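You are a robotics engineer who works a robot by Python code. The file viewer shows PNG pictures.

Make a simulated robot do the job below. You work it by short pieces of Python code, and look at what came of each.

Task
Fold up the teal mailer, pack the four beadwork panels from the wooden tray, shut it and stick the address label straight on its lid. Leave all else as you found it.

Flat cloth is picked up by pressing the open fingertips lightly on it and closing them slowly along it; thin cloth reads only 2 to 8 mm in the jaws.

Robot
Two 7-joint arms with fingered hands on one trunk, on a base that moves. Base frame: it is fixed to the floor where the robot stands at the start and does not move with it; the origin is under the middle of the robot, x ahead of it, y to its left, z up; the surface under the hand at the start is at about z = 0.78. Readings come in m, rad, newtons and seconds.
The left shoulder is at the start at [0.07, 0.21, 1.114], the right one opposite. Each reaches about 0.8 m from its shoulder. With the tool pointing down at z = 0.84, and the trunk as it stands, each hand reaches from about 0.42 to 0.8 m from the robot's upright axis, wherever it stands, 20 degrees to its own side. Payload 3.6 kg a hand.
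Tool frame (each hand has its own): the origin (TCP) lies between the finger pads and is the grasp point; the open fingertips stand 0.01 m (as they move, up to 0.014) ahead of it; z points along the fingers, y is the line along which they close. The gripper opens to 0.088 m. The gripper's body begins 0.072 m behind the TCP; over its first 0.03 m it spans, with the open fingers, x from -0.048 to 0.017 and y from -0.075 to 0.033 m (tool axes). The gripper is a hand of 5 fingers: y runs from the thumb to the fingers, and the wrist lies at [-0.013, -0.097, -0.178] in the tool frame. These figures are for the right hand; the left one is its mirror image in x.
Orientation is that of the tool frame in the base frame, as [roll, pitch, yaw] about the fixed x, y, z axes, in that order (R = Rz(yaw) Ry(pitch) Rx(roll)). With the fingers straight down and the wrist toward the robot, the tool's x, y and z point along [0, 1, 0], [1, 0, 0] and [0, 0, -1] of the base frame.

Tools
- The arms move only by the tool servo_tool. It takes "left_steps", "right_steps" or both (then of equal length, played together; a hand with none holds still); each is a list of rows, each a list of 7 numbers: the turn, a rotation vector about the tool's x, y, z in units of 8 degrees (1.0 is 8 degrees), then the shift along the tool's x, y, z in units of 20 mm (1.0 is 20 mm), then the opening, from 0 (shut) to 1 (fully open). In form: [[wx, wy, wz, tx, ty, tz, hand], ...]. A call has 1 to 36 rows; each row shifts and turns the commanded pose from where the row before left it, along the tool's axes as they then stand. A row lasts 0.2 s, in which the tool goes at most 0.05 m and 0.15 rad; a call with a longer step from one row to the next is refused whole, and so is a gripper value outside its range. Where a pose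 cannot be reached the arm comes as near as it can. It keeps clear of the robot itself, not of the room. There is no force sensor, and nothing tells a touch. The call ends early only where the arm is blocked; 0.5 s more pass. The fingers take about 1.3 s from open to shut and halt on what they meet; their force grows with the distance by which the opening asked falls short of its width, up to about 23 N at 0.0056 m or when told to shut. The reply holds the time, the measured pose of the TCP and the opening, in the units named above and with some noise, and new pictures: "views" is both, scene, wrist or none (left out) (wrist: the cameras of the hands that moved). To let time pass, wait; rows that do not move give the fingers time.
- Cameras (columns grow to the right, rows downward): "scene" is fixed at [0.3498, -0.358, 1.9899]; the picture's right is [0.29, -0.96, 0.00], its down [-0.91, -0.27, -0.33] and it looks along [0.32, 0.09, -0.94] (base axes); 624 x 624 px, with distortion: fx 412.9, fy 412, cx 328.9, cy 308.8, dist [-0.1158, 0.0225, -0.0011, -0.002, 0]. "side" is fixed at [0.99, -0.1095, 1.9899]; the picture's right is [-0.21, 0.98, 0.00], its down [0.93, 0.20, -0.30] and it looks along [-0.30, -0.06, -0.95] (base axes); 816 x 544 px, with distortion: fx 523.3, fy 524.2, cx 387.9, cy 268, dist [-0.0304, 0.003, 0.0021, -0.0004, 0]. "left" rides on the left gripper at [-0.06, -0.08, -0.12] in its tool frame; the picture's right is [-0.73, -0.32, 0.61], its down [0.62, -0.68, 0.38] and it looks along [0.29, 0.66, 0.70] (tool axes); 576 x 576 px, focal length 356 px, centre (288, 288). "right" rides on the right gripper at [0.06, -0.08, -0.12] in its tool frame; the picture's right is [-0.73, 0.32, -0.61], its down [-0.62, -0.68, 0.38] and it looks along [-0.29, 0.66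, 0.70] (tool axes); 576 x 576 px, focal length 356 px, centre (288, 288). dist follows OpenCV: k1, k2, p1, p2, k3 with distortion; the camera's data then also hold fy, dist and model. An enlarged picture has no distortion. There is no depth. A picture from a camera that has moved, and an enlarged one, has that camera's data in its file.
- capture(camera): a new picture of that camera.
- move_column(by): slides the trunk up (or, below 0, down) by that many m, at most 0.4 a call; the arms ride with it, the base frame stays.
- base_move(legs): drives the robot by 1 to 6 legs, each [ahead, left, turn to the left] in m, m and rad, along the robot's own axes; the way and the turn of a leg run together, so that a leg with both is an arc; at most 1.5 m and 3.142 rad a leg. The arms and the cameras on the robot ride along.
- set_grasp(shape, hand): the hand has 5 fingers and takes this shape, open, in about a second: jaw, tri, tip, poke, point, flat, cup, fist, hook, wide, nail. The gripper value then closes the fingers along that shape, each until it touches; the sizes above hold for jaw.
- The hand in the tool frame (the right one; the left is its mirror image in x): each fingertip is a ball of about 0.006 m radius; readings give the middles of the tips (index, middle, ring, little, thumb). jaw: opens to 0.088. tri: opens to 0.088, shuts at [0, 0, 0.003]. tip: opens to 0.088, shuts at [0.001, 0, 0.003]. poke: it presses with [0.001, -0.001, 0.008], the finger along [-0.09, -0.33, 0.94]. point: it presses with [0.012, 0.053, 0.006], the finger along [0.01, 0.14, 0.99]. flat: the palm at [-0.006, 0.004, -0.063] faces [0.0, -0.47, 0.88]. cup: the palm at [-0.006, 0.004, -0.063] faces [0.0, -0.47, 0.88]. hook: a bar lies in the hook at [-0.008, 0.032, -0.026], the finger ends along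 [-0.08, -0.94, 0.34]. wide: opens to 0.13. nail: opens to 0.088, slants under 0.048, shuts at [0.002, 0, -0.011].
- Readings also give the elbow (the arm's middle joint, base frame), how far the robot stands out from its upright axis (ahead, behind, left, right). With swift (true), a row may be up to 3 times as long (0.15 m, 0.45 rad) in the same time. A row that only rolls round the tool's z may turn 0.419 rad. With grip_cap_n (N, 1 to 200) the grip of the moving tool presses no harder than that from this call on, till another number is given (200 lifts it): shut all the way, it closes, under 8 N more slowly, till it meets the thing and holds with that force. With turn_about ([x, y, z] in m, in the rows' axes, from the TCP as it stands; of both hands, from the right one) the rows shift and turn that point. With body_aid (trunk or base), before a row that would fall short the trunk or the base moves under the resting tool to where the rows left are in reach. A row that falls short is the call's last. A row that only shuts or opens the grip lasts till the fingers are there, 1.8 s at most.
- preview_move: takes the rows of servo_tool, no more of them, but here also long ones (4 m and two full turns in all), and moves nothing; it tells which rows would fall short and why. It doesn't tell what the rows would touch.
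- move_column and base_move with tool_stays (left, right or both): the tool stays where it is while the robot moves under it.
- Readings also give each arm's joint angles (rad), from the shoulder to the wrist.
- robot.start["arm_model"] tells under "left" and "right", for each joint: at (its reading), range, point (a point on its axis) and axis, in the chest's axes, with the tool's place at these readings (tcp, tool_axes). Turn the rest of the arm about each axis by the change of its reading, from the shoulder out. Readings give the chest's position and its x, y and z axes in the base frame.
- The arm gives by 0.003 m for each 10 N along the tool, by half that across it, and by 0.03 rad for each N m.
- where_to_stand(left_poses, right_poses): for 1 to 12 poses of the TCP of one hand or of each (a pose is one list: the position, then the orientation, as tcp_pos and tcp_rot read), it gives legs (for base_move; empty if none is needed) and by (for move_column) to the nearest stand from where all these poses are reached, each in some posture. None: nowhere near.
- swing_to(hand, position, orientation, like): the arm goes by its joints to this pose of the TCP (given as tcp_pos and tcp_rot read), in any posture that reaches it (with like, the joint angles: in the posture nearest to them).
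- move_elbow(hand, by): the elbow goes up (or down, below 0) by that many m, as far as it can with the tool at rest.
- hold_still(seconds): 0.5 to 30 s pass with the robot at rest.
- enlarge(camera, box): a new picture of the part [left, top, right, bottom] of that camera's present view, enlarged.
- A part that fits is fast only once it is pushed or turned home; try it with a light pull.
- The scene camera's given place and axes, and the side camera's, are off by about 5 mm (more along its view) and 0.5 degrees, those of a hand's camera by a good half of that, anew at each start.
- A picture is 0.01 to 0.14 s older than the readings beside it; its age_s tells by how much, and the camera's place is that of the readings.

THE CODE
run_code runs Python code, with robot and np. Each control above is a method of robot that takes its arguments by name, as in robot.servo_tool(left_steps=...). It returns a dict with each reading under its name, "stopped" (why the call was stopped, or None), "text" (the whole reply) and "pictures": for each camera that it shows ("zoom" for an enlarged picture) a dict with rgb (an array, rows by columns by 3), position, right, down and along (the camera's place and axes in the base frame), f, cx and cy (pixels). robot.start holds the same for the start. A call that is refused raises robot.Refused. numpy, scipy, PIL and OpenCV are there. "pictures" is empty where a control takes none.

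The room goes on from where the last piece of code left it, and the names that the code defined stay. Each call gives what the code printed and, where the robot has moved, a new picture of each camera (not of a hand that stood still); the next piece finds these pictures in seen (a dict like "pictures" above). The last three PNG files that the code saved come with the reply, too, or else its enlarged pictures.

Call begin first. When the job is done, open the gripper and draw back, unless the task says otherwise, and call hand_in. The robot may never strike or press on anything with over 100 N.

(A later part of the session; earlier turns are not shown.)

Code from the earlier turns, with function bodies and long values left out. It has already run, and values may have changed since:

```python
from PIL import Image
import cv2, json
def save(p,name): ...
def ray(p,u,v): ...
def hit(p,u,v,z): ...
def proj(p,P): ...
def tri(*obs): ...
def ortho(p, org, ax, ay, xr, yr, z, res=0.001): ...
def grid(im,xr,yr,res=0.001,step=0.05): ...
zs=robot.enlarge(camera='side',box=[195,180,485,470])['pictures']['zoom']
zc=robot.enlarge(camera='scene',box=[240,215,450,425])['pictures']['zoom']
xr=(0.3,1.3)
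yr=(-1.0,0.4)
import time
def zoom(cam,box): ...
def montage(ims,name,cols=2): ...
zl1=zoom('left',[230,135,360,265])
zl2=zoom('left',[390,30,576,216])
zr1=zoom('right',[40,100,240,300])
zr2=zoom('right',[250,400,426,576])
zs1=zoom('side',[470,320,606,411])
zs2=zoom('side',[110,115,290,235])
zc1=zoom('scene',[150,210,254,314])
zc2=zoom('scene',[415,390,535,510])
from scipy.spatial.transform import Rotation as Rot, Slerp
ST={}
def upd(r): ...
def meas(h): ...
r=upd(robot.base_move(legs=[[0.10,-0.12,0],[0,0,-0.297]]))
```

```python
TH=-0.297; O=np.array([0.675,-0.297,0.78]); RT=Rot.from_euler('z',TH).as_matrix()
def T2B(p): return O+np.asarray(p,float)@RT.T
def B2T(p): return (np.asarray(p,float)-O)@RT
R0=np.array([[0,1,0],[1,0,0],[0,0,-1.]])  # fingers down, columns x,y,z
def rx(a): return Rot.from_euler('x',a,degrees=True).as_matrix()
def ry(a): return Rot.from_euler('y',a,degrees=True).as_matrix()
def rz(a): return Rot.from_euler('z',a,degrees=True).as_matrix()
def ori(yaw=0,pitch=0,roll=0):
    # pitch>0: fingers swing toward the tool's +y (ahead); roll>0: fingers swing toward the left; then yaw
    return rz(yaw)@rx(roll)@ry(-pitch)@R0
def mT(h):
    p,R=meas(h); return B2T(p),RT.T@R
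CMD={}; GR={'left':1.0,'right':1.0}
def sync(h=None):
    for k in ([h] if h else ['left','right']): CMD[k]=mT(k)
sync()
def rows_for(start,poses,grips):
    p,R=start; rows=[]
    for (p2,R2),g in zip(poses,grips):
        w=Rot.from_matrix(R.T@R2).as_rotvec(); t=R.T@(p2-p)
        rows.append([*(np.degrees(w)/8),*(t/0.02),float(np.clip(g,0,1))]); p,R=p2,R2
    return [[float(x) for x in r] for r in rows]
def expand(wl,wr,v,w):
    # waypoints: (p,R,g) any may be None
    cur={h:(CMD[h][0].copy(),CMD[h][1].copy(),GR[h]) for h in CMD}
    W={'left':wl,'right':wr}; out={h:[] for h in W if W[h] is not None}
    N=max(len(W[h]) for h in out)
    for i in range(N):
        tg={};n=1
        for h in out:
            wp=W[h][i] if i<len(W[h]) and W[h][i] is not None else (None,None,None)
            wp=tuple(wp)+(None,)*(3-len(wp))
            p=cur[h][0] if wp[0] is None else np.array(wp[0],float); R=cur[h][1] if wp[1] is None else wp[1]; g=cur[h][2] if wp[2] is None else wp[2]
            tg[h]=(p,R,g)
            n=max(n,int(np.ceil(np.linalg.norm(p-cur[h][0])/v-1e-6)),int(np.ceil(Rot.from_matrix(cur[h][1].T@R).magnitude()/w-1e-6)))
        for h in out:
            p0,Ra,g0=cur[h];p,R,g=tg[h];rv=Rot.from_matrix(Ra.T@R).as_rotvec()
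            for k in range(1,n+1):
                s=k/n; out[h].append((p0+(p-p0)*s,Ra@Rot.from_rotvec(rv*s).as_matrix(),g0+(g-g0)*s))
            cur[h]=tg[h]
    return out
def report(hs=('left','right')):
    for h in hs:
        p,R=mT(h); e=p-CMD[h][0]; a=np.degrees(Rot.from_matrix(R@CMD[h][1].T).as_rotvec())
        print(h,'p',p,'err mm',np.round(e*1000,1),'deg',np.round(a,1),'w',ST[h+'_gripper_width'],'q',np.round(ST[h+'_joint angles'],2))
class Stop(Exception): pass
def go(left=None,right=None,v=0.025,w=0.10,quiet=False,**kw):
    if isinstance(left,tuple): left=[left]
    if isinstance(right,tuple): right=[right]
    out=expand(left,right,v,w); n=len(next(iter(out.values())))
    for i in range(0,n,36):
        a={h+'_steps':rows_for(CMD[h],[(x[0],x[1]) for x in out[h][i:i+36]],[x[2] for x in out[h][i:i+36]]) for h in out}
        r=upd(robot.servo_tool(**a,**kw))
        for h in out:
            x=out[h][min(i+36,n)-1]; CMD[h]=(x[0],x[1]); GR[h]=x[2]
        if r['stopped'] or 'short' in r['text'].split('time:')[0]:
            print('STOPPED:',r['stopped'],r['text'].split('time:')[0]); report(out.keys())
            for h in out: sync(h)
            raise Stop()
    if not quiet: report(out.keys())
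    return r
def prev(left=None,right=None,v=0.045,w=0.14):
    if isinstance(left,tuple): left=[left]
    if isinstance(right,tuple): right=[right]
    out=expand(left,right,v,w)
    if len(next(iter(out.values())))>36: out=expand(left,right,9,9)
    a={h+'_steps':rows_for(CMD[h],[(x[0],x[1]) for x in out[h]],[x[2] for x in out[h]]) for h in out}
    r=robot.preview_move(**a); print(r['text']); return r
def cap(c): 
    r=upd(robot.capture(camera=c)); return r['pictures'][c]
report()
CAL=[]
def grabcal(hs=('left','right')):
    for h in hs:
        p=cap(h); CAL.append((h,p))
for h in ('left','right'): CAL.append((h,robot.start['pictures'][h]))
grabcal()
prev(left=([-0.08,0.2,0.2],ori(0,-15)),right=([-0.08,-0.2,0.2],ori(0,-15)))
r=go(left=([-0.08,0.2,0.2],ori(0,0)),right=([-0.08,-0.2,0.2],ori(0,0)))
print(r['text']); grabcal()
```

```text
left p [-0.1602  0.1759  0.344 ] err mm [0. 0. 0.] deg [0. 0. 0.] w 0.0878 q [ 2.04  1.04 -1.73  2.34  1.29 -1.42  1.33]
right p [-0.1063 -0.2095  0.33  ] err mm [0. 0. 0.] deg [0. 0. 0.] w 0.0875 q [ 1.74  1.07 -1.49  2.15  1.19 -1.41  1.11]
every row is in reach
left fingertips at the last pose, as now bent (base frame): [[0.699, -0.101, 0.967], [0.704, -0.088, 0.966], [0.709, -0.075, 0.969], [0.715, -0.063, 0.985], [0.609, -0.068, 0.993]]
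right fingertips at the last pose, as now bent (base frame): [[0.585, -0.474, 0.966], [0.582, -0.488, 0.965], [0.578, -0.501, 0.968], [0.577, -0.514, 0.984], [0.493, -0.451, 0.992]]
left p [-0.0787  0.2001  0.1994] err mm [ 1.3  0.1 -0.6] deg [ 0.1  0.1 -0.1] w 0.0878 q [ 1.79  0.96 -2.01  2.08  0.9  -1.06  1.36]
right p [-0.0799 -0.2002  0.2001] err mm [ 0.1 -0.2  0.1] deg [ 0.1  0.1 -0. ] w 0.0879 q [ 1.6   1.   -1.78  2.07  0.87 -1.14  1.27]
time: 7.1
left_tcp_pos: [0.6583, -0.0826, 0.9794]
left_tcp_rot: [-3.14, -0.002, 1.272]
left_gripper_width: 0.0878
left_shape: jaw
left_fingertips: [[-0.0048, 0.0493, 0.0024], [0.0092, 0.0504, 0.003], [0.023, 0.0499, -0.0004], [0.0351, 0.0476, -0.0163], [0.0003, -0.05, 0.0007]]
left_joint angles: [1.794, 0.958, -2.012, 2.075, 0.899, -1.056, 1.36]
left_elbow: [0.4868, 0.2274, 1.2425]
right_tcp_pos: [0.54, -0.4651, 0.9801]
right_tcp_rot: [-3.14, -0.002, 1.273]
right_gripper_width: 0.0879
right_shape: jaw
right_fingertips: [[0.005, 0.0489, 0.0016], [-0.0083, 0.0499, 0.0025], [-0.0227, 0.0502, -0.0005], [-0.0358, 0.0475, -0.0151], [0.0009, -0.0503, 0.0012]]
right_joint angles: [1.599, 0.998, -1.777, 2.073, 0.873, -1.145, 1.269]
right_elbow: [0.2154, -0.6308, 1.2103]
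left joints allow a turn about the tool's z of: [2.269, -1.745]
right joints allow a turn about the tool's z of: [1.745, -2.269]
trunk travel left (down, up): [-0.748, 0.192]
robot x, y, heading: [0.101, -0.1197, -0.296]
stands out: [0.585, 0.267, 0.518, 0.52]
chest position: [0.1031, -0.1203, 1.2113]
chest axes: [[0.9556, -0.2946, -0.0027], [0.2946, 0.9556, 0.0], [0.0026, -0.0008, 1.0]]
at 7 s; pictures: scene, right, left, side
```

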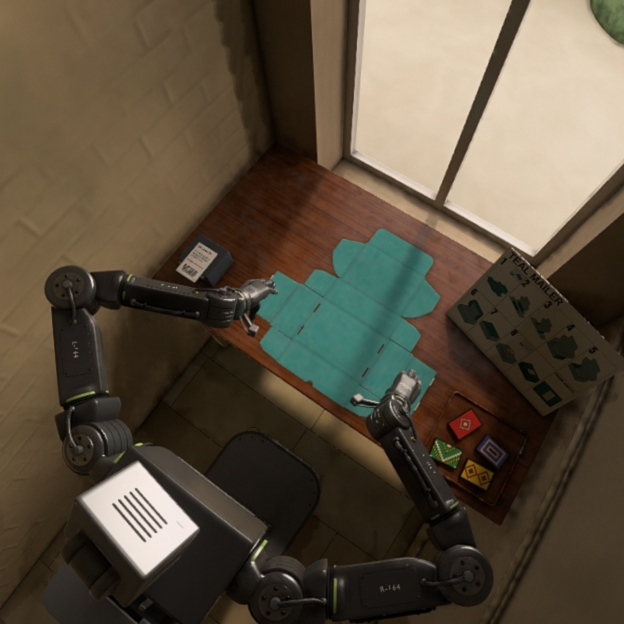

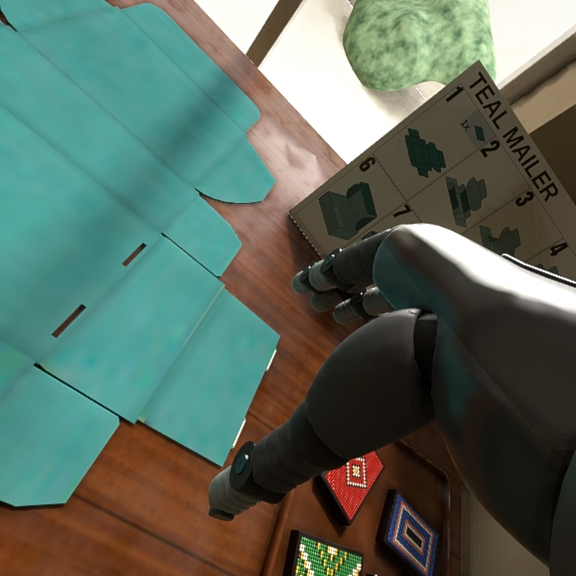

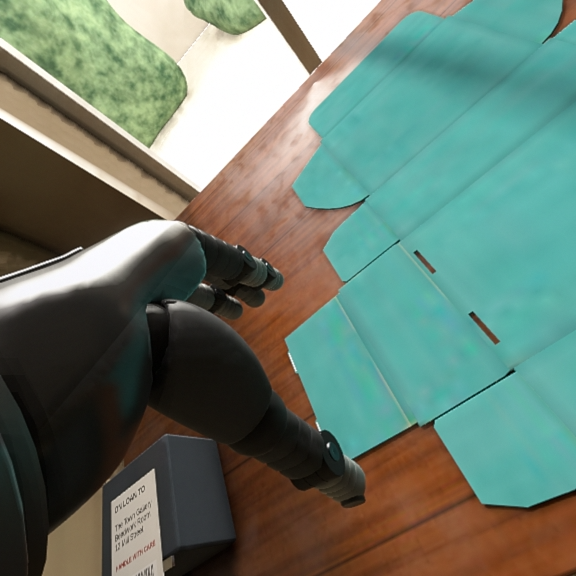

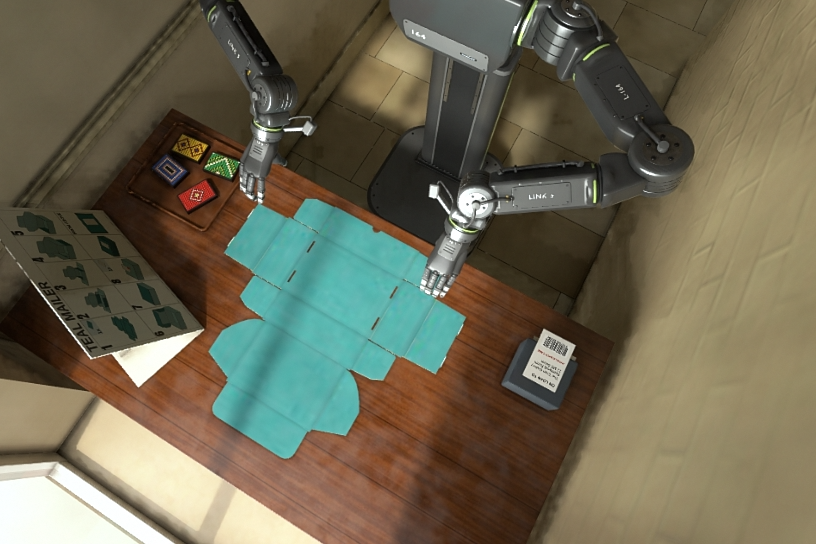

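```python
n0=len(CAL)
for (x,y,z,yaw,pit) in [(-0.08,0.2,0.2,45,0),(0.0,0.2,0.16,80,0),(0.0,0.27,0.12,60,-10),(-0.1,0.17,0.10,20,-10)]:
    go(left=([x,y,z],ori(-yaw,pit)),right=([x,-y,z],ori(yaw,pit)))
    upd(robot.hold_still(seconds=0.5)); grabcal()
montage([p for h,p in CAL[n0:]],'a.png',cols=4)
```

```text
left p [-0.0813  0.2     0.2009] err mm [-1.3 -0.   0.9] deg [-0.1 -0.1 -0. ] w 0.0878 q [ 1.83  1.04 -2.08  1.9   1.57 -0.61  0.06]
right p [-0.08   -0.2001  0.1996] err mm [-0.  -0.1 -0.4] deg [ 0.1 -0.5 -0.3] w 0.0879 q [ 1.6   1.08 -1.78  1.9   1.48 -0.74  0.06]
left p [-0.0011  0.199   0.1626] err mm [-1.1 -1.   2.6] deg [-0.2  0.2 -0.1] w 0.0878 q [ 1.48  0.71 -1.72  1.13  2.22 -1.04 -1.21]
right p [ 0.     -0.2007  0.162 ] err mm [ 0.  -0.7  2. ] deg [ 0.   0.1 -0.2] w 0.0879 q [ 1.42  0.71 -1.6   1.12  2.12 -1.08 -1.18]
left p [0.0006 0.2689 0.1213] err mm [ 0.6 -1.1  1.3] deg [-0.1 -0.3 -0. ] w 0.0878 q [ 1.5   0.78 -1.88  1.16  2.04 -0.87 -0.86]
right p [ 0.0005 -0.2711  0.1201] err mm [ 0.5 -1.1  0.1] deg [ 0.  -0.2 -0.1] w 0.0879 q [ 1.41  0.78 -1.72  1.14  1.93 -0.94 -0.84]
left p [-0.1005  0.1682  0.1023] err mm [-0.5 -1.8  2.3] deg [ 0.1 -0.1  0.1] w 0.0878 q [ 1.58  0.83 -2.07  1.89  0.96 -0.8   1.02]
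right p [-0.1018 -0.1707  0.1001] err mm [-1.8 -0.7  0.1] deg [-0.1  0.  -0. ] w 0.0879 q [ 1.46  0.87 -1.91  1.88  0.96 -0.87  0.93]
at 18 s; pictures: scene, right, left, side
```

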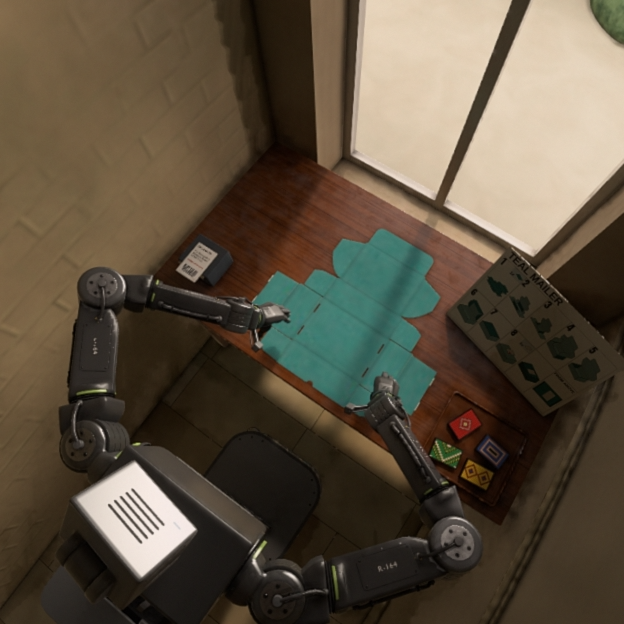

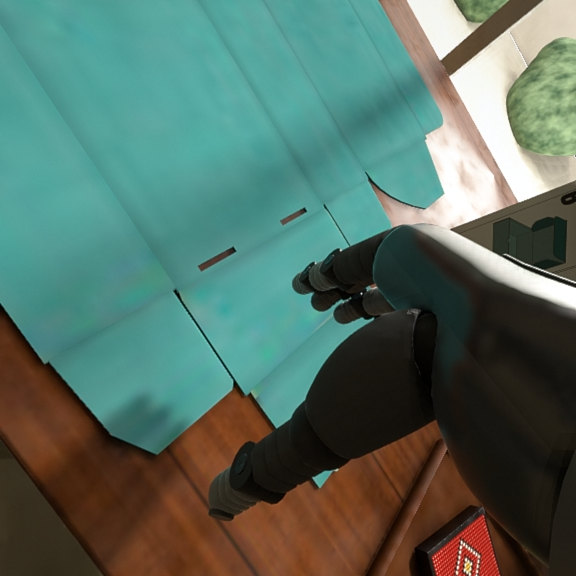

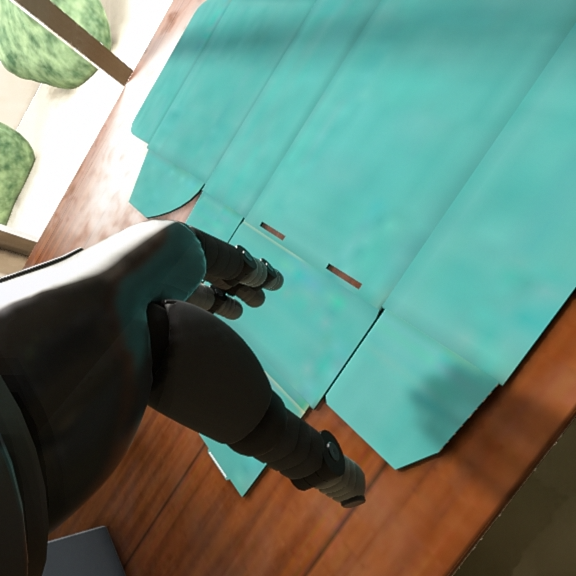

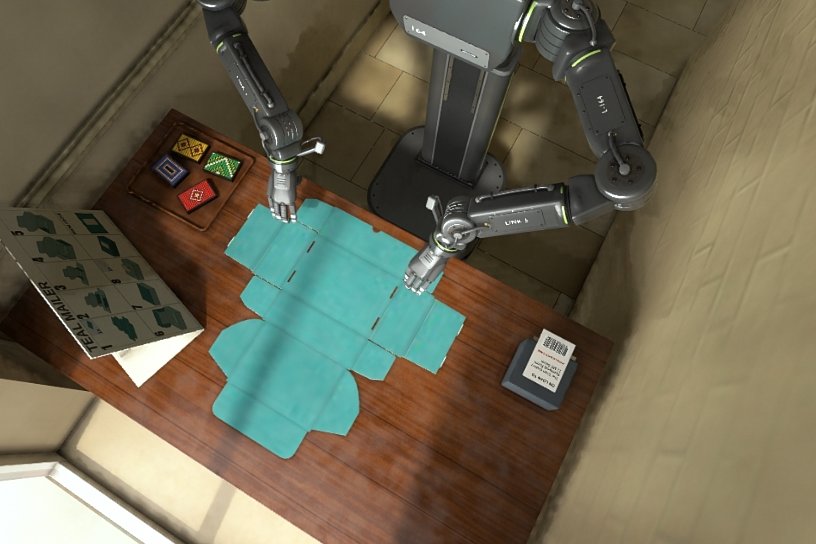

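View /workdir/runs/start0/a.png

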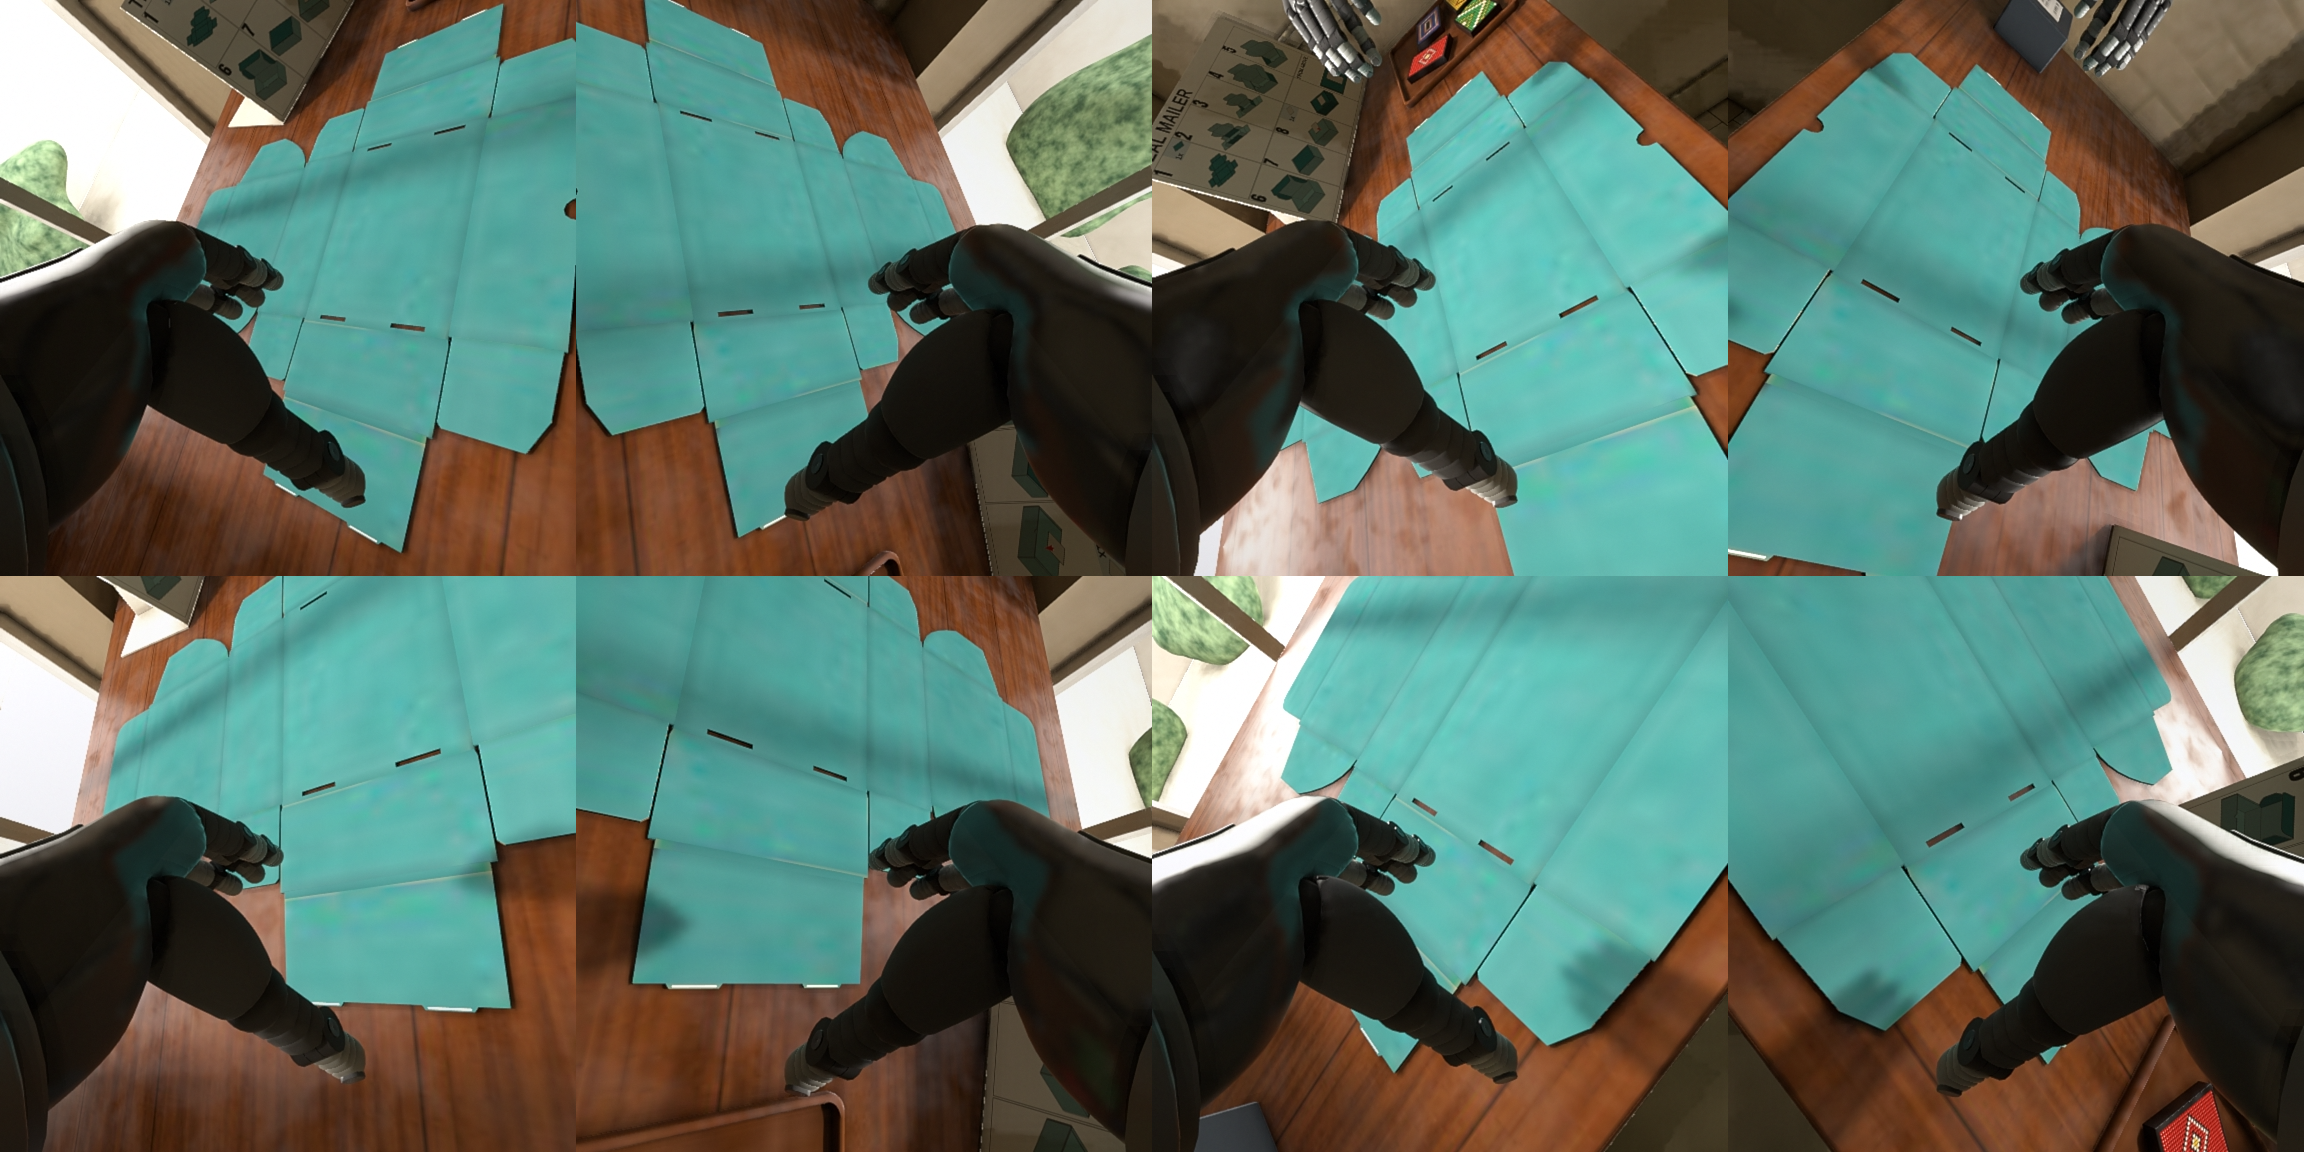

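```python
import os
print(os.getcwd(), [(f,os.path.getmtime(f)) for f in os.listdir('.')][-12:])
def orthoT(p,xr,yr,z=0.0,res=0.001):
    return ortho(p,O[:2],RT[:2,0],RT[:2,1],xr,yr,O[2]+z,res)
xr=(-0.2,0.45);yr=(-0.33,0.33)
im=orthoT(zs,xr,yr,0.003,0.0005)
Image.fromarray(grid(im,xr,yr,0.0005)).save('o1.png')
```

```text
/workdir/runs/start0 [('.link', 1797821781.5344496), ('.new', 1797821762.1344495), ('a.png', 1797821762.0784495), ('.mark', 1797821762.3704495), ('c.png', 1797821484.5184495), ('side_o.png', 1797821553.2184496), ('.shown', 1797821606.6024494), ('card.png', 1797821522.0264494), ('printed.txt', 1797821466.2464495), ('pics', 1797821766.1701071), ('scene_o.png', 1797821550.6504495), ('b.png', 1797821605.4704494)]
at 18 s; pictures: o1.png
```

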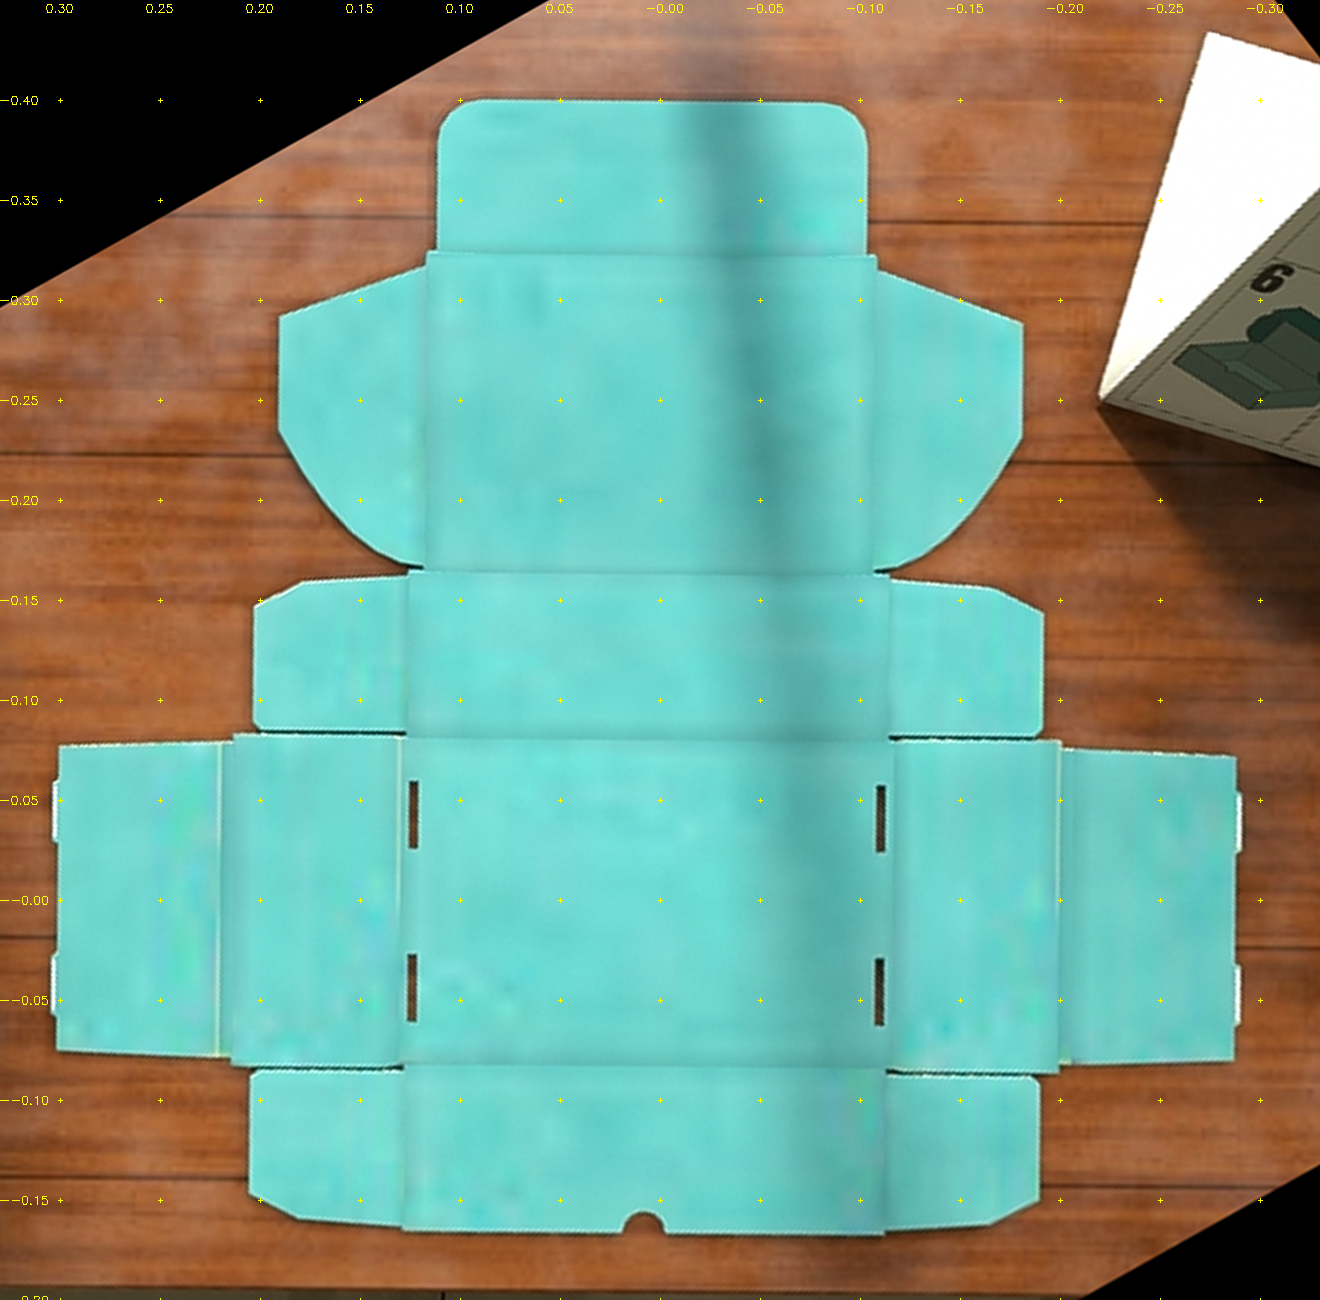

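```python
from scipy.optimize import least_squares
def teal(im):
    im=im.astype(np.float32); t=(im[...,1]-im[...,0]); 
    return np.clip(t/ max(np.percentile(t[t>25],50) if (t>25).sum()>50 else 80,30),0,1)
pts_px=[(58,745),(56,1049),(1236,757),(1235,1060),(413,781),(413,848),(412,954),(412,1022),(880,785),(880,852),(879,958),(879,1025),(279,315),(279,432),(1023,323),(1023,437),(254,607),(1044,613),(249,1192),(1040,1200),(643,1215),(445,108),(860,112),(235,1068),(1050,1075),(245,730),(1050,740),(425,262),(875,265)]
FP=np.array([[0.45-v*0.0005,0.33-u*0.0005] for u,v in pts_px])
res=0.0005
views=[('side',zs),('scene',zc)]+CAL
for c in ('side','scene'): views.append((c,cap(c)))
obs=[]
for vi,(h,p) in enumerate(views):
    n=0
    for j,(x,y) in enumerate(FP):
        uv=proj(p,T2B([x,y,0.002])); H_,W_=p['rgb'].shape[:2]
        if not(25<uv[0]<W_-25 and 25<uv[1]<H_-25): continue
        if (T2B([x,y,0])-p['position'])@p['along']<0.05: continue
        a=0.014;b=0.032
        t=teal(orthoT(zs,(x-a+1e-6,x+a),(y-a+1e-6,y+a),0.002,res)); s=teal(orthoT(p,(x-b+1e-6,x+b),(y-b+1e-6,y+b),0.002,res))
        m=cv2.matchTemplate(cv2.GaussianBlur(s,(0,0),1.2),cv2.GaussianBlur(t,(0,0),1.2),cv2.TM_CCOEFF_NORMED)
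        _,mx,_,(c,r_)=cv2.minMaxLoc(m)
        if mx<0.9 or c in(0,m.shape[1]-1) or r_ in (0,m.shape[0]-1): continue
        dc=0.5*(m[r_,c-1]-m[r_,c+1])/(m[r_,c-1]-2*mx+m[r_,c+1]); dr=0.5*(m[r_-1,c]-m[r_+1,c])/(m[r_-1,c]-2*mx+m[r_+1,c])
        dx=(b-a)-(r_+dr)*res; dy=(b-a)-(c+dc)*res
        obs.append((vi,j,proj(p,T2B([x+dx,y+dy,0.002])))); n+=1
    print(vi,h,n,end=' | ')
names=['side','scene','left','right']
def corr(p,x):
    M=np.stack([p['right'],p['down'],p['along']],1); U,_,Vt=np.linalg.svd(M); M=U@Vt
    M2=M@Rot.from_rotvec(x[3:6]).as_matrix(); q=dict(p)
    q['position']=np.array(p['position'])+M@x[:3]; q['right'],q['down'],q['along']=M2.T; return q
nv=len(views)
def resid(x,full=False):
    z=x[0]; C=x[1:25].reshape(4,6); P=x[25:25+2*len(FP)].reshape(-1,2); N=x[25+2*len(FP):].reshape(nv,6)
    vs=[corr(p,C[names.index(h)]+(N[i] if h in('left','right') else 0)) for i,(h,p) in enumerate(views)]
    e=np.array([B2T(hit(vs[vi],uv[0],uv[1],O[2]+z))[:2]-P[j] for vi,j,uv in obs])
    if full: return e
    sg=np.array([[.005,.005,.008,.009,.009,.009]]*2+[[.003,.003,.004,.005,.005,.005]]*2)
    return np.concatenate([e.ravel()/0.0006,(C/sg).ravel(),(N/np.array([.0004]*3+[.001]*3)).ravel(),((P-FP)/0.05).ravel()])
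x0=np.concatenate([[0.002],np.zeros(24),FP.ravel(),np.zeros(6*nv)])
t0=time.time(); sol=least_squares(resid,x0,loss='soft_l1',x_scale=0.001,max_nfev=25); print(time.time()-t0)
x=sol.x; e=resid(x,True); print('z',x[0],'rms',np.median(np.abs(e)),np.abs(e).max()); print(x[1:25].reshape(4,6))
CC={n:x[1:25].reshape(4,6)[i] for i,n in enumerate(names)}; ZB=x[0]
print(x[25:25+2*len(FP)].reshape(-1,2))
cov=np.linalg.inv(sol.jac.T@sol.jac); print('sd z',np.sqrt(cov[0,0]))
```

```text
0 side 26 | 1 scene 28 | 2 left 5 | 3 right 23 | 4 left 18 | 5 right 16 | 6 left 14 | 7 right 14 | 8 left 21 | 9 right 24 | 10 left 18 | 11 right 20 | 12 left 14 | 13 right 13 | 14 left 11 | 15 right 12 | 16 side 26 | 17 scene 18 | 48.47734069824219
z 0.0034656699567808284 rms 0.0004766466955589757 0.026475135865048488
[[ 0.0007  0.0012  0.0046 -0.0014 -0.0023 -0.0015]
 [-0.0028 -0.0051  0.0063  0.0043 -0.0019 -0.005 ]
 [ 0.0018 -0.0054 -0.0017 -0.0037  0.0011  0.0003]
 [-0.0009 -0.0051  0.0036 -0.002  -0.0001  0.001 ]]
[[ 0.0809  0.3017]
 [-0.074   0.3071]
 [ 0.0758 -0.2864]
 [-0.075  -0.2859]
 [ 0.0623  0.1233]
 [ 0.0296  0.1232]
 [-0.0235  0.1235]
 [-0.057   0.1235]
 [ 0.0615 -0.1093]
 [ 0.0287 -0.1094]
 [-0.0244 -0.1092]
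 [-0.0575 -0.1092]
 [ 0.2959  0.1927]
 [ 0.2368  0.1994]
 [ 0.2917 -0.1802]
 [ 0.2343 -0.1805]
 [ 0.1493  0.2022]
 [ 0.1479 -0.1905]
 [-0.1425  0.2055]
 [-0.145  -0.1894]
 [-0.1527  0.0081]
 [ 0.3979  0.1082]
 [ 0.397  -0.0989]
 [-0.0802  0.2118]
 [-0.0957 -0.206 ]
 [ 0.088   0.2071]
 [ 0.0844 -0.1939]
 [ 0.3207  0.1181]
 [ 0.3199 -0.1057]]
sd z 0.0020854924626754778
at 18 s; pictures: none, as the robot has not moved
```

```python
obs0=list(obs)
obs=[o for o,ee in zip(obs0,e) if np.linalg.norm(ee)<0.0028]; print(len(obs),len(obs0))
sol=least_squares(resid,x,loss='soft_l1',x_scale=0.001,max_nfev=8)
x=sol.x; e2=resid(x,True); print('z',x[0],'med',np.median(np.abs(e2)),np.abs(e2).max()); print(x[1:25].reshape(4,6))
CC={n:x[1:25].reshape(4,6)[i].copy() for i,n in enumerate(names)}; ZB=x[0]; FPfit=x[25:25+2*len(FP)].reshape(-1,2).copy()
print(FPfit[:12])
def C(c): return corr(cap(c),CC[c])
def Z(c,box): return corr(zoom(c,box),CC[c])
def pT(p,P): return proj(p,T2B(P))
def hT(p,u,v,z): return B2T(hit(p,u,v,O[2]+z))
def triT(*o):
    X,e=tri(*o); return B2T(X),np.round(e,4)
def look(c,P,half):
    # zoom of camera c around T point P, half size in m
    p=C(c); uv=pT(p,P); d=(T2B(P)-p['position'])@p['along']; s=max(half/d*p['f'],20); H_,W_=p['rgb'].shape[:2]
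    sx=s*W_/H_; sx=min(sx,W_/2); s=min(s,H_/2)
    u=np.clip(uv[0],sx,W_-sx); v=np.clip(uv[1],s,H_-s)
    return Z(c,[u-sx,v-s,u+sx,v+s])
def shape(h,s):
    r=upd(robot.set_grasp(shape=s,hand=h)); GR[h]=1.0; print(h,s,ST[h+'_gripper_width'],ST[h+'_fingertips']); return r
go(left=([-0.05,0.12,0.20],ori(-75,25)),right=([-0.05,-0.10,0.15],ori(0,0)))
shape('right','nail')
ims=[]
for g in (1.0,0.5,0.25,0.0):
    go(right=[(None,None,g)]*3,quiet=True); print(g,ST['right_gripper_width'],ST['right_fingertips'])
    p,R=mT('right'); ims.append(look('left',p+[0,0,0.04],0.09))
montage(ims,'m1.png')
```

```text
226 321
z 0.001695618781016896 med 0.00016332489806448504 0.00239296925394869
[[ 0.0011  0.002  -0.0009 -0.0015 -0.0023 -0.0022]
 [-0.0014 -0.0053  0.0016  0.0047 -0.003  -0.0046]
 [ 0.0012 -0.0029 -0.0005 -0.0005  0.0033 -0.0012]
 [-0.0014 -0.0039  0.0036 -0.0001  0.0001  0.001 ]]
[[ 0.0812  0.3014]
 [-0.074   0.3071]
 [ 0.0769 -0.2875]
 [-0.0747 -0.2873]
 [ 0.0632  0.1239]
 [ 0.0304  0.1238]
 [-0.023   0.1242]
 [-0.0566  0.1242]
 [ 0.0622 -0.1097]
 [ 0.0291 -0.1098]
 [-0.024  -0.1095]
 [-0.0574 -0.1095]]
left p [-0.0506  0.119   0.2028] err mm [-0.6 -1.   2.8] deg [-0.3 -0.1  0.1] w 0.0878 q [ 1.28  0.91 -1.51  1.57  2.39 -0.68 -1.21]
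right p [-0.0493 -0.1013  0.1504] err mm [ 0.7 -1.3  0.4] deg [-0.1  0.2 -0.1] w 0.0879 q [ 1.48  0.64 -1.79  1.85  0.76 -1.18  1.45]
right nail 0.0862 [[0.0003, 0.0481, 0.0021], [-0.0071, -0.0023, -0.0361], [-0.0204, -0.0065, -0.0414], [-0.0297, -0.0061, -0.0468], [0.0009, -0.0503, 0.0012]]
1.0 0.0862 [[0.0003, 0.0481, 0.0021], [-0.0081, -0.0036, -0.0405], [-0.0216, -0.0062, -0.0444], [-0.0307, -0.0077, -0.052], [0.0009, -0.0503, 0.0012]]
0.5 0.0446 [[0.0011, 0.028, -0.0102], [-0.0078, -0.0031, -0.0391], [-0.0215, -0.0057, -0.047], [-0.0307, -0.0077, -0.052], [0.001, -0.0283, -0.0105]]
0.25 0.022 [[0.0016, 0.0168, -0.0106], [-0.0086, -0.0029, -0.0397], [-0.021, -0.0063, -0.0459], [-0.0307, -0.0077, -0.052], [0.0023, -0.0164, -0.012]]
0.0 0.0 [[0.0037, 0.0024, -0.01], [-0.0078, -0.003, -0.0441], [-0.0206, -0.0057, -0.05], [-0.0304, -0.0063, -0.0547], [0.0011, -0.0047, -0.0124]]
at 29 s; pictures: scene, right, left, side, m1.png
```

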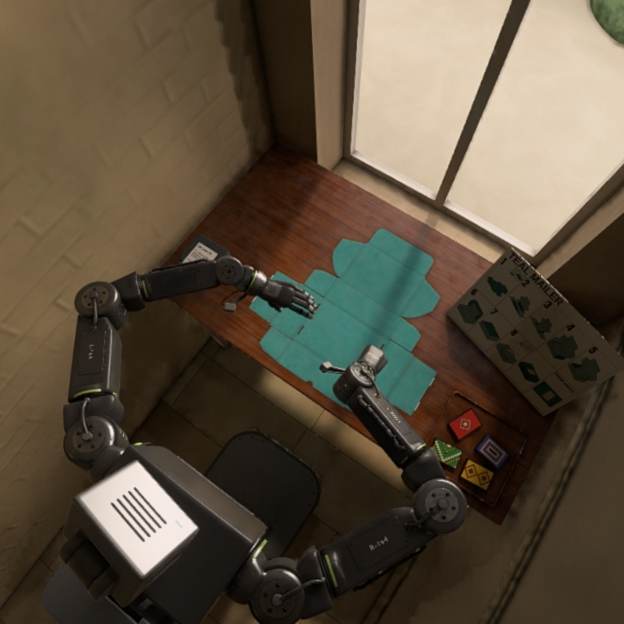

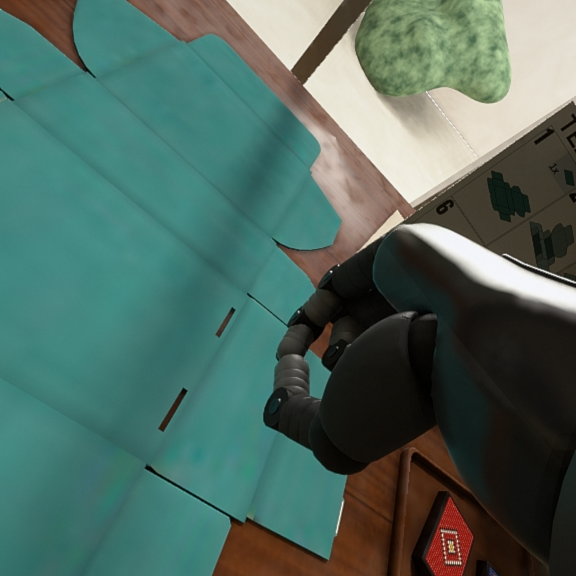

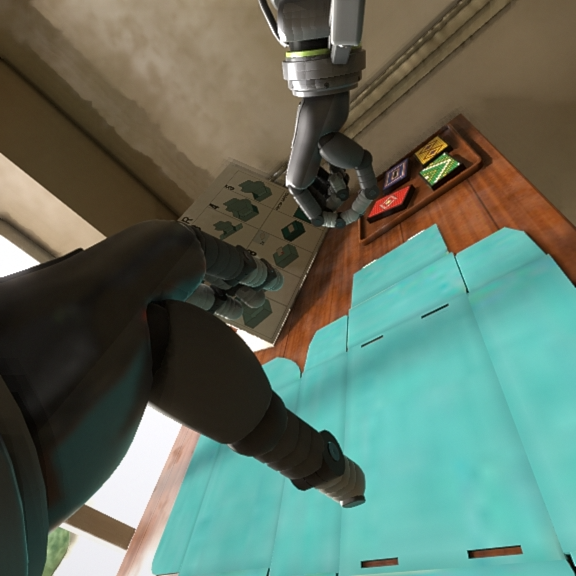

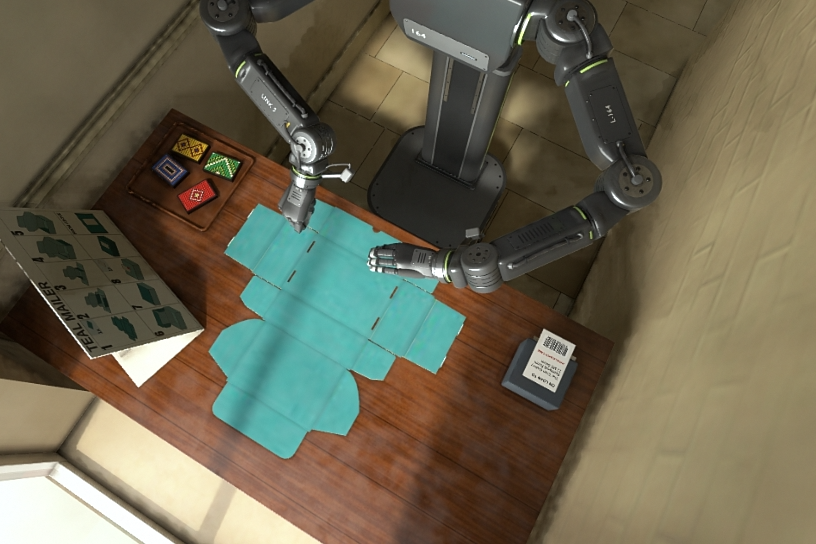

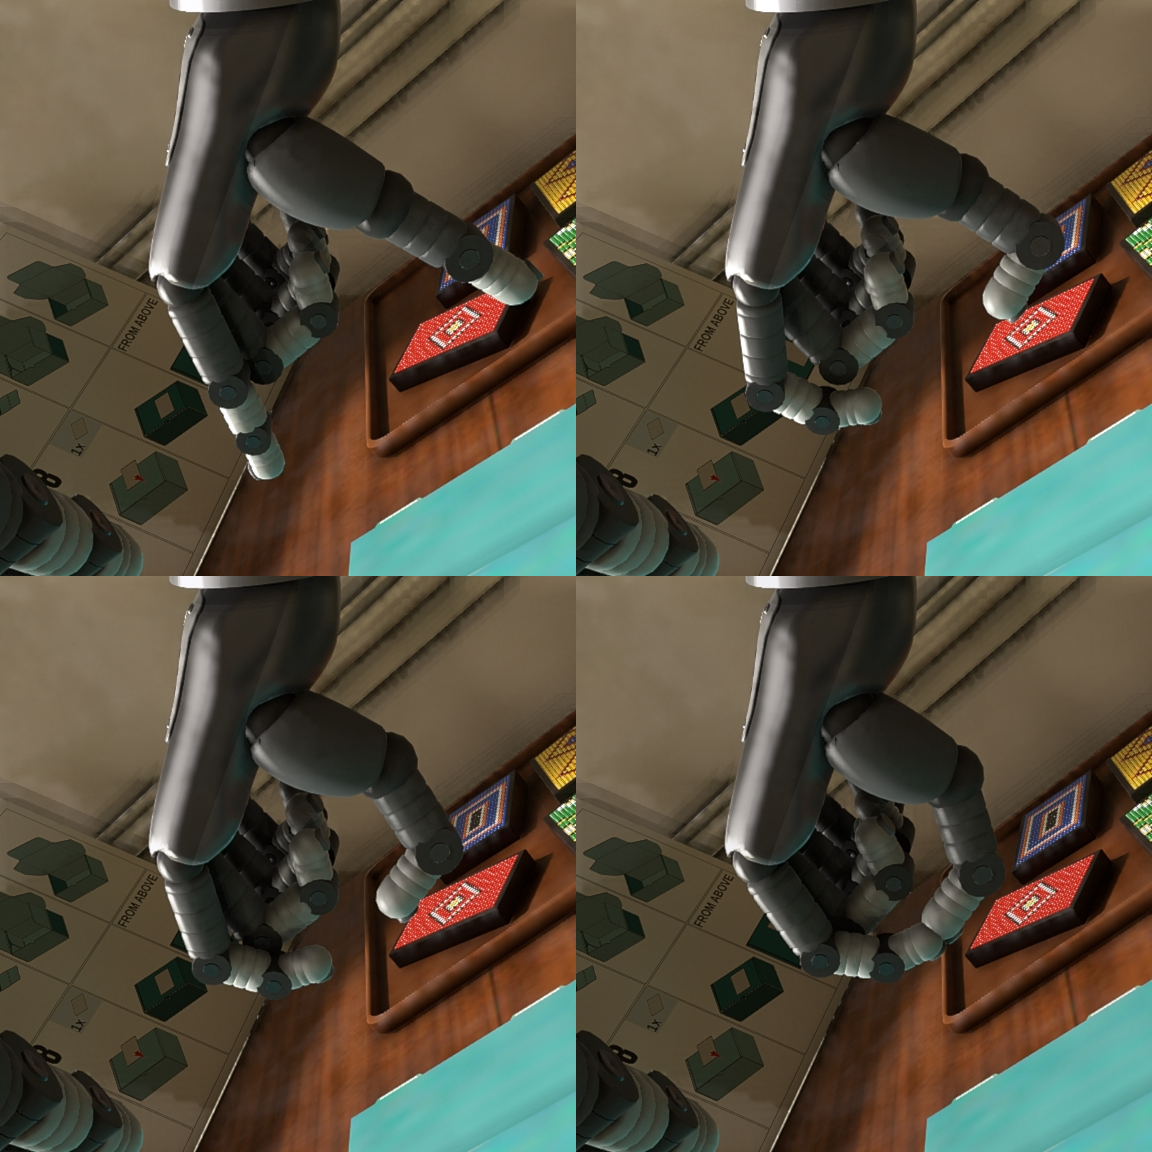

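View /workdir/runs/start0/m1.png

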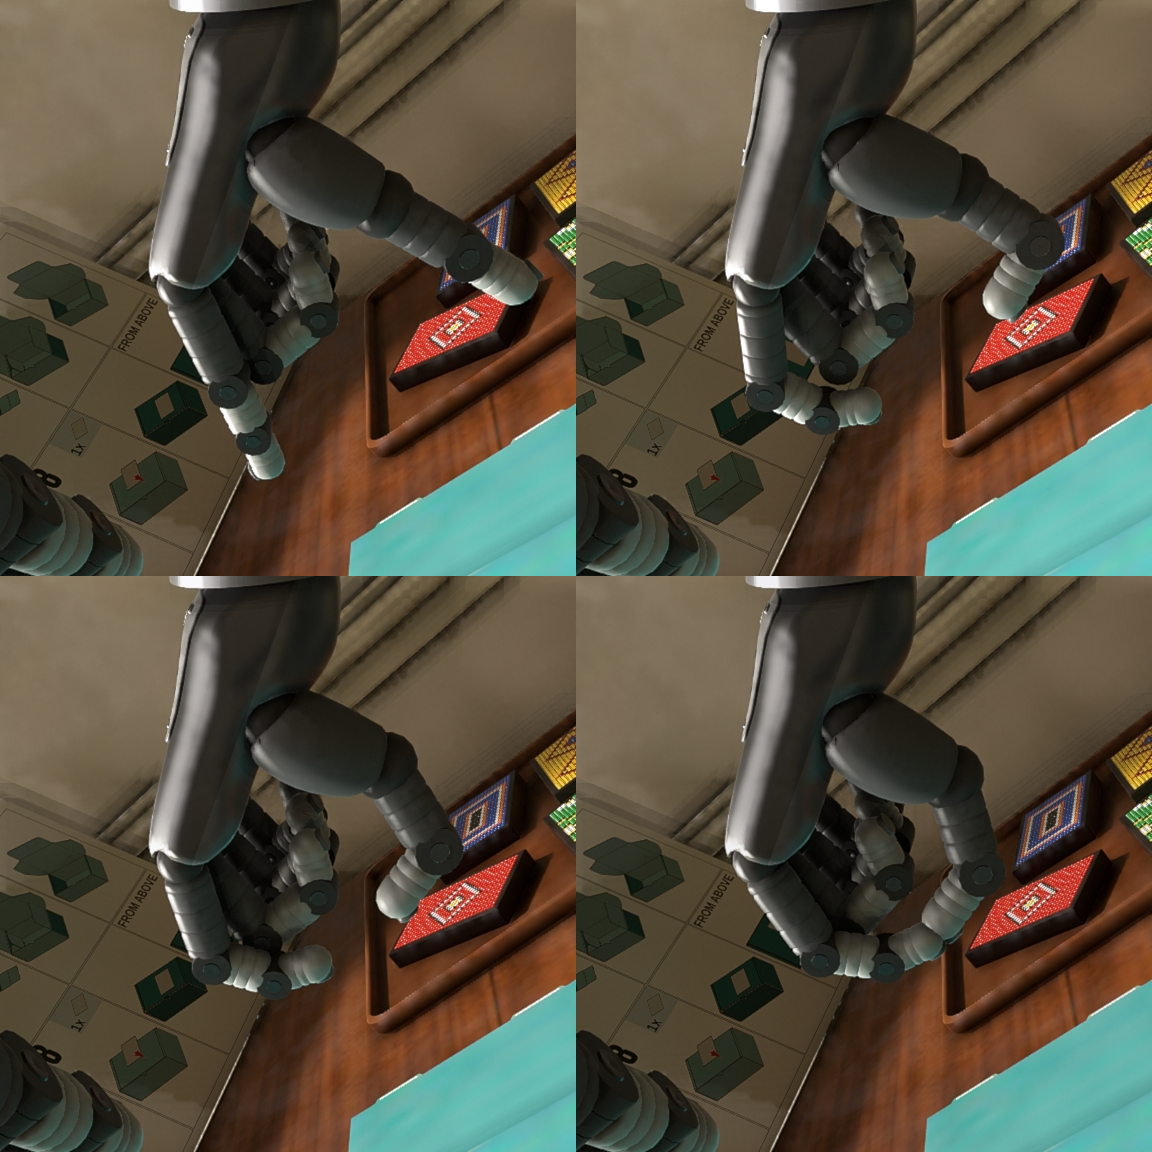

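```python
def planeview(p,org,eu,ev,ur,vr,res=0.0003,step=0.01,lab=True):
    # image right = +eu, image down = +ev ; T frame
    us=np.arange(ur[0],ur[1],res); vs=np.arange(vr[0],vr[1],res); U,V=np.meshgrid(us,vs)
    P=np.asarray(org)+U[...,None]*np.asarray(eu)+V[...,None]*np.asarray(ev)
    uv=pT(p,P).astype(np.float32); im=cv2.remap(np.asarray(p['rgb']).astype(np.uint8),uv[...,0],uv[...,1],cv2.INTER_CUBIC)
    if lab:
        for a in np.arange(np.ceil(ur[0]/step)*step,ur[1],step):
            c=int(round((a-ur[0])/res))
            if round(a/step)%2==0: cv2.putText(im,'%d'%round(a*1000),(c-10,10),0,0.35,(255,255,0),1)
            for b in np.arange(np.ceil(vr[0]/step)*step,vr[1],step):
                r_=int(round((b-vr[0])/res)); cv2.circle(im,(c,r_),1,(255,255,0),-1)
        for b in np.arange(np.ceil(vr[0]/step)*step,vr[1],step):
            if round(b/step)%2==0: cv2.putText(im,'%d'%round(b*1000),(2,int(round((b-vr[0])/res))+4),0,0.35,(255,255,0),1)
    return im
def gam(im,g=0.65): return (255*(np.asarray(im)/255.)**g).astype(np.uint8)
pl=C('left'); print(B2T(pl['position']),pl['along']@RT)
go(left=([-0.10,0.03,0.13],ori(-75,35)),right=([-0.10,-0.16,0.19],ori(0,0)))
pl=C('left'); print(B2T(pl['position']),pl['along']@RT)
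def prof(tag):
    p,R=mT('right'); q=look('left',p+R@[0,0,-0.045],0.11)
    im=gam(planeview(q,p,-R[:,1],R[:,2],(-0.10,0.08),(-0.14,0.03),res=0.00035)); cv2.putText(im,tag,(30,30),0,0.7,(255,0,0),2); return im
ims=[]
go(right=[(None,None,0.5)]*3,quiet=True); ims.append(prof('nail .5'))
p,R=mT('right'); n1=look('left',p+R@[0,0,-0.012],0.045)
for s,gs in (('jaw',(1,0.4,0)),('point',(1,)),('poke',(1,)),('flat',(1,)),('hook',(1,)),('wide',(1,))):
    shape('right',s)
    for g in gs:
        if g!=1: go(right=[(None,None,g)]*3,quiet=True); print(g,ST['right_fingertips'])
        ims.append(prof('%s %.1f'%(s,g)))
montage(ims,'m2.png',cols=3); Image.fromarray(gam(n1['rgb'])).save('m3.png')
```

```text
[-0.1443  0.2217  0.2774] [ 0.5093 -0.7851 -0.3525]
left p [-0.1009  0.0277  0.1323] err mm [-0.9 -2.3  2.3] deg [-0.2 -0.2  0.2] w 0.0878 q [ 0.96  0.79 -1.41  1.66  2.45 -0.4  -1.46]
right p [-0.0999 -0.1601  0.1912] err mm [ 0.1 -0.1  1.2] deg [0.1 0.1 0.1] w 0.0 q [ 1.55  0.91 -1.77  2.14  0.79 -1.23  1.41]
[-0.1969  0.141   0.1848] [ 0.5235 -0.8306 -0.1899]
right jaw 0.0807 [[0.0038, 0.0462, 0.0033], [-0.0103, 0.0471, 0.0026], [-0.0236, 0.0451, 0.0024], [-0.0354, 0.0374, -0.0114], [0.0007, -0.0496, 0.0017]]
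0.4 [[0.005, 0.0241, 0.0032], [-0.0097, 0.023, 0.0025], [-0.0229, 0.0232, -0.0008], [-0.0359, 0.0261, -0.0091], [-0.0004, -0.0241, 0.0023]]
0 [[0.0057, 0.0001, 0.0025], [-0.0101, 0.0009, 0.0023], [-0.0235, 0.0021, -0.0004], [-0.0359, 0.0044, -0.0109], [-0.0006, 0.0031, -0.0005]]
right point 0.0 [[0.0122, 0.0555, -0.0007], [-0.0081, -0.007, -0.0425], [-0.0207, -0.0083, -0.0485], [-0.0334, -0.0093, -0.0506], [0.0143, 0.0343, -0.02]]
right poke 0.0 [[-0.0004, 0.0112, 0.0053], [-0.0086, -0.0021, -0.0381], [-0.0208, -0.0052, -0.0432], [-0.0319, -0.0069, -0.0475], [0.0277, 0.0346, -0.026]]
right flat 0.0 [[0.0092, 0.0779, -0.0174], [-0.0088, 0.0837, -0.0103], [-0.0281, 0.0738, -0.011], [-0.0464, 0.057, -0.0238], [0.0373, 0.0443, -0.037]]
right hook 0.04 [[0.0063, 0.0286, -0.0126], [-0.0099, 0.0322, -0.0083], [-0.0246, 0.0289, -0.0126], [-0.04, 0.0211, -0.024], [0.0392, 0.0423, -0.0359]]
right wide 0.1088 [[0.0049, 0.0703, -0.0122], [-0.0099, 0.0644, -0.0092], [-0.023, 0.0667, -0.0115], [-0.0389, 0.0616, -0.0281], [0.0061, -0.0661, -0.008]]
at 45 s; pictures: scene, right, left, side, m2.png, m3.png
```

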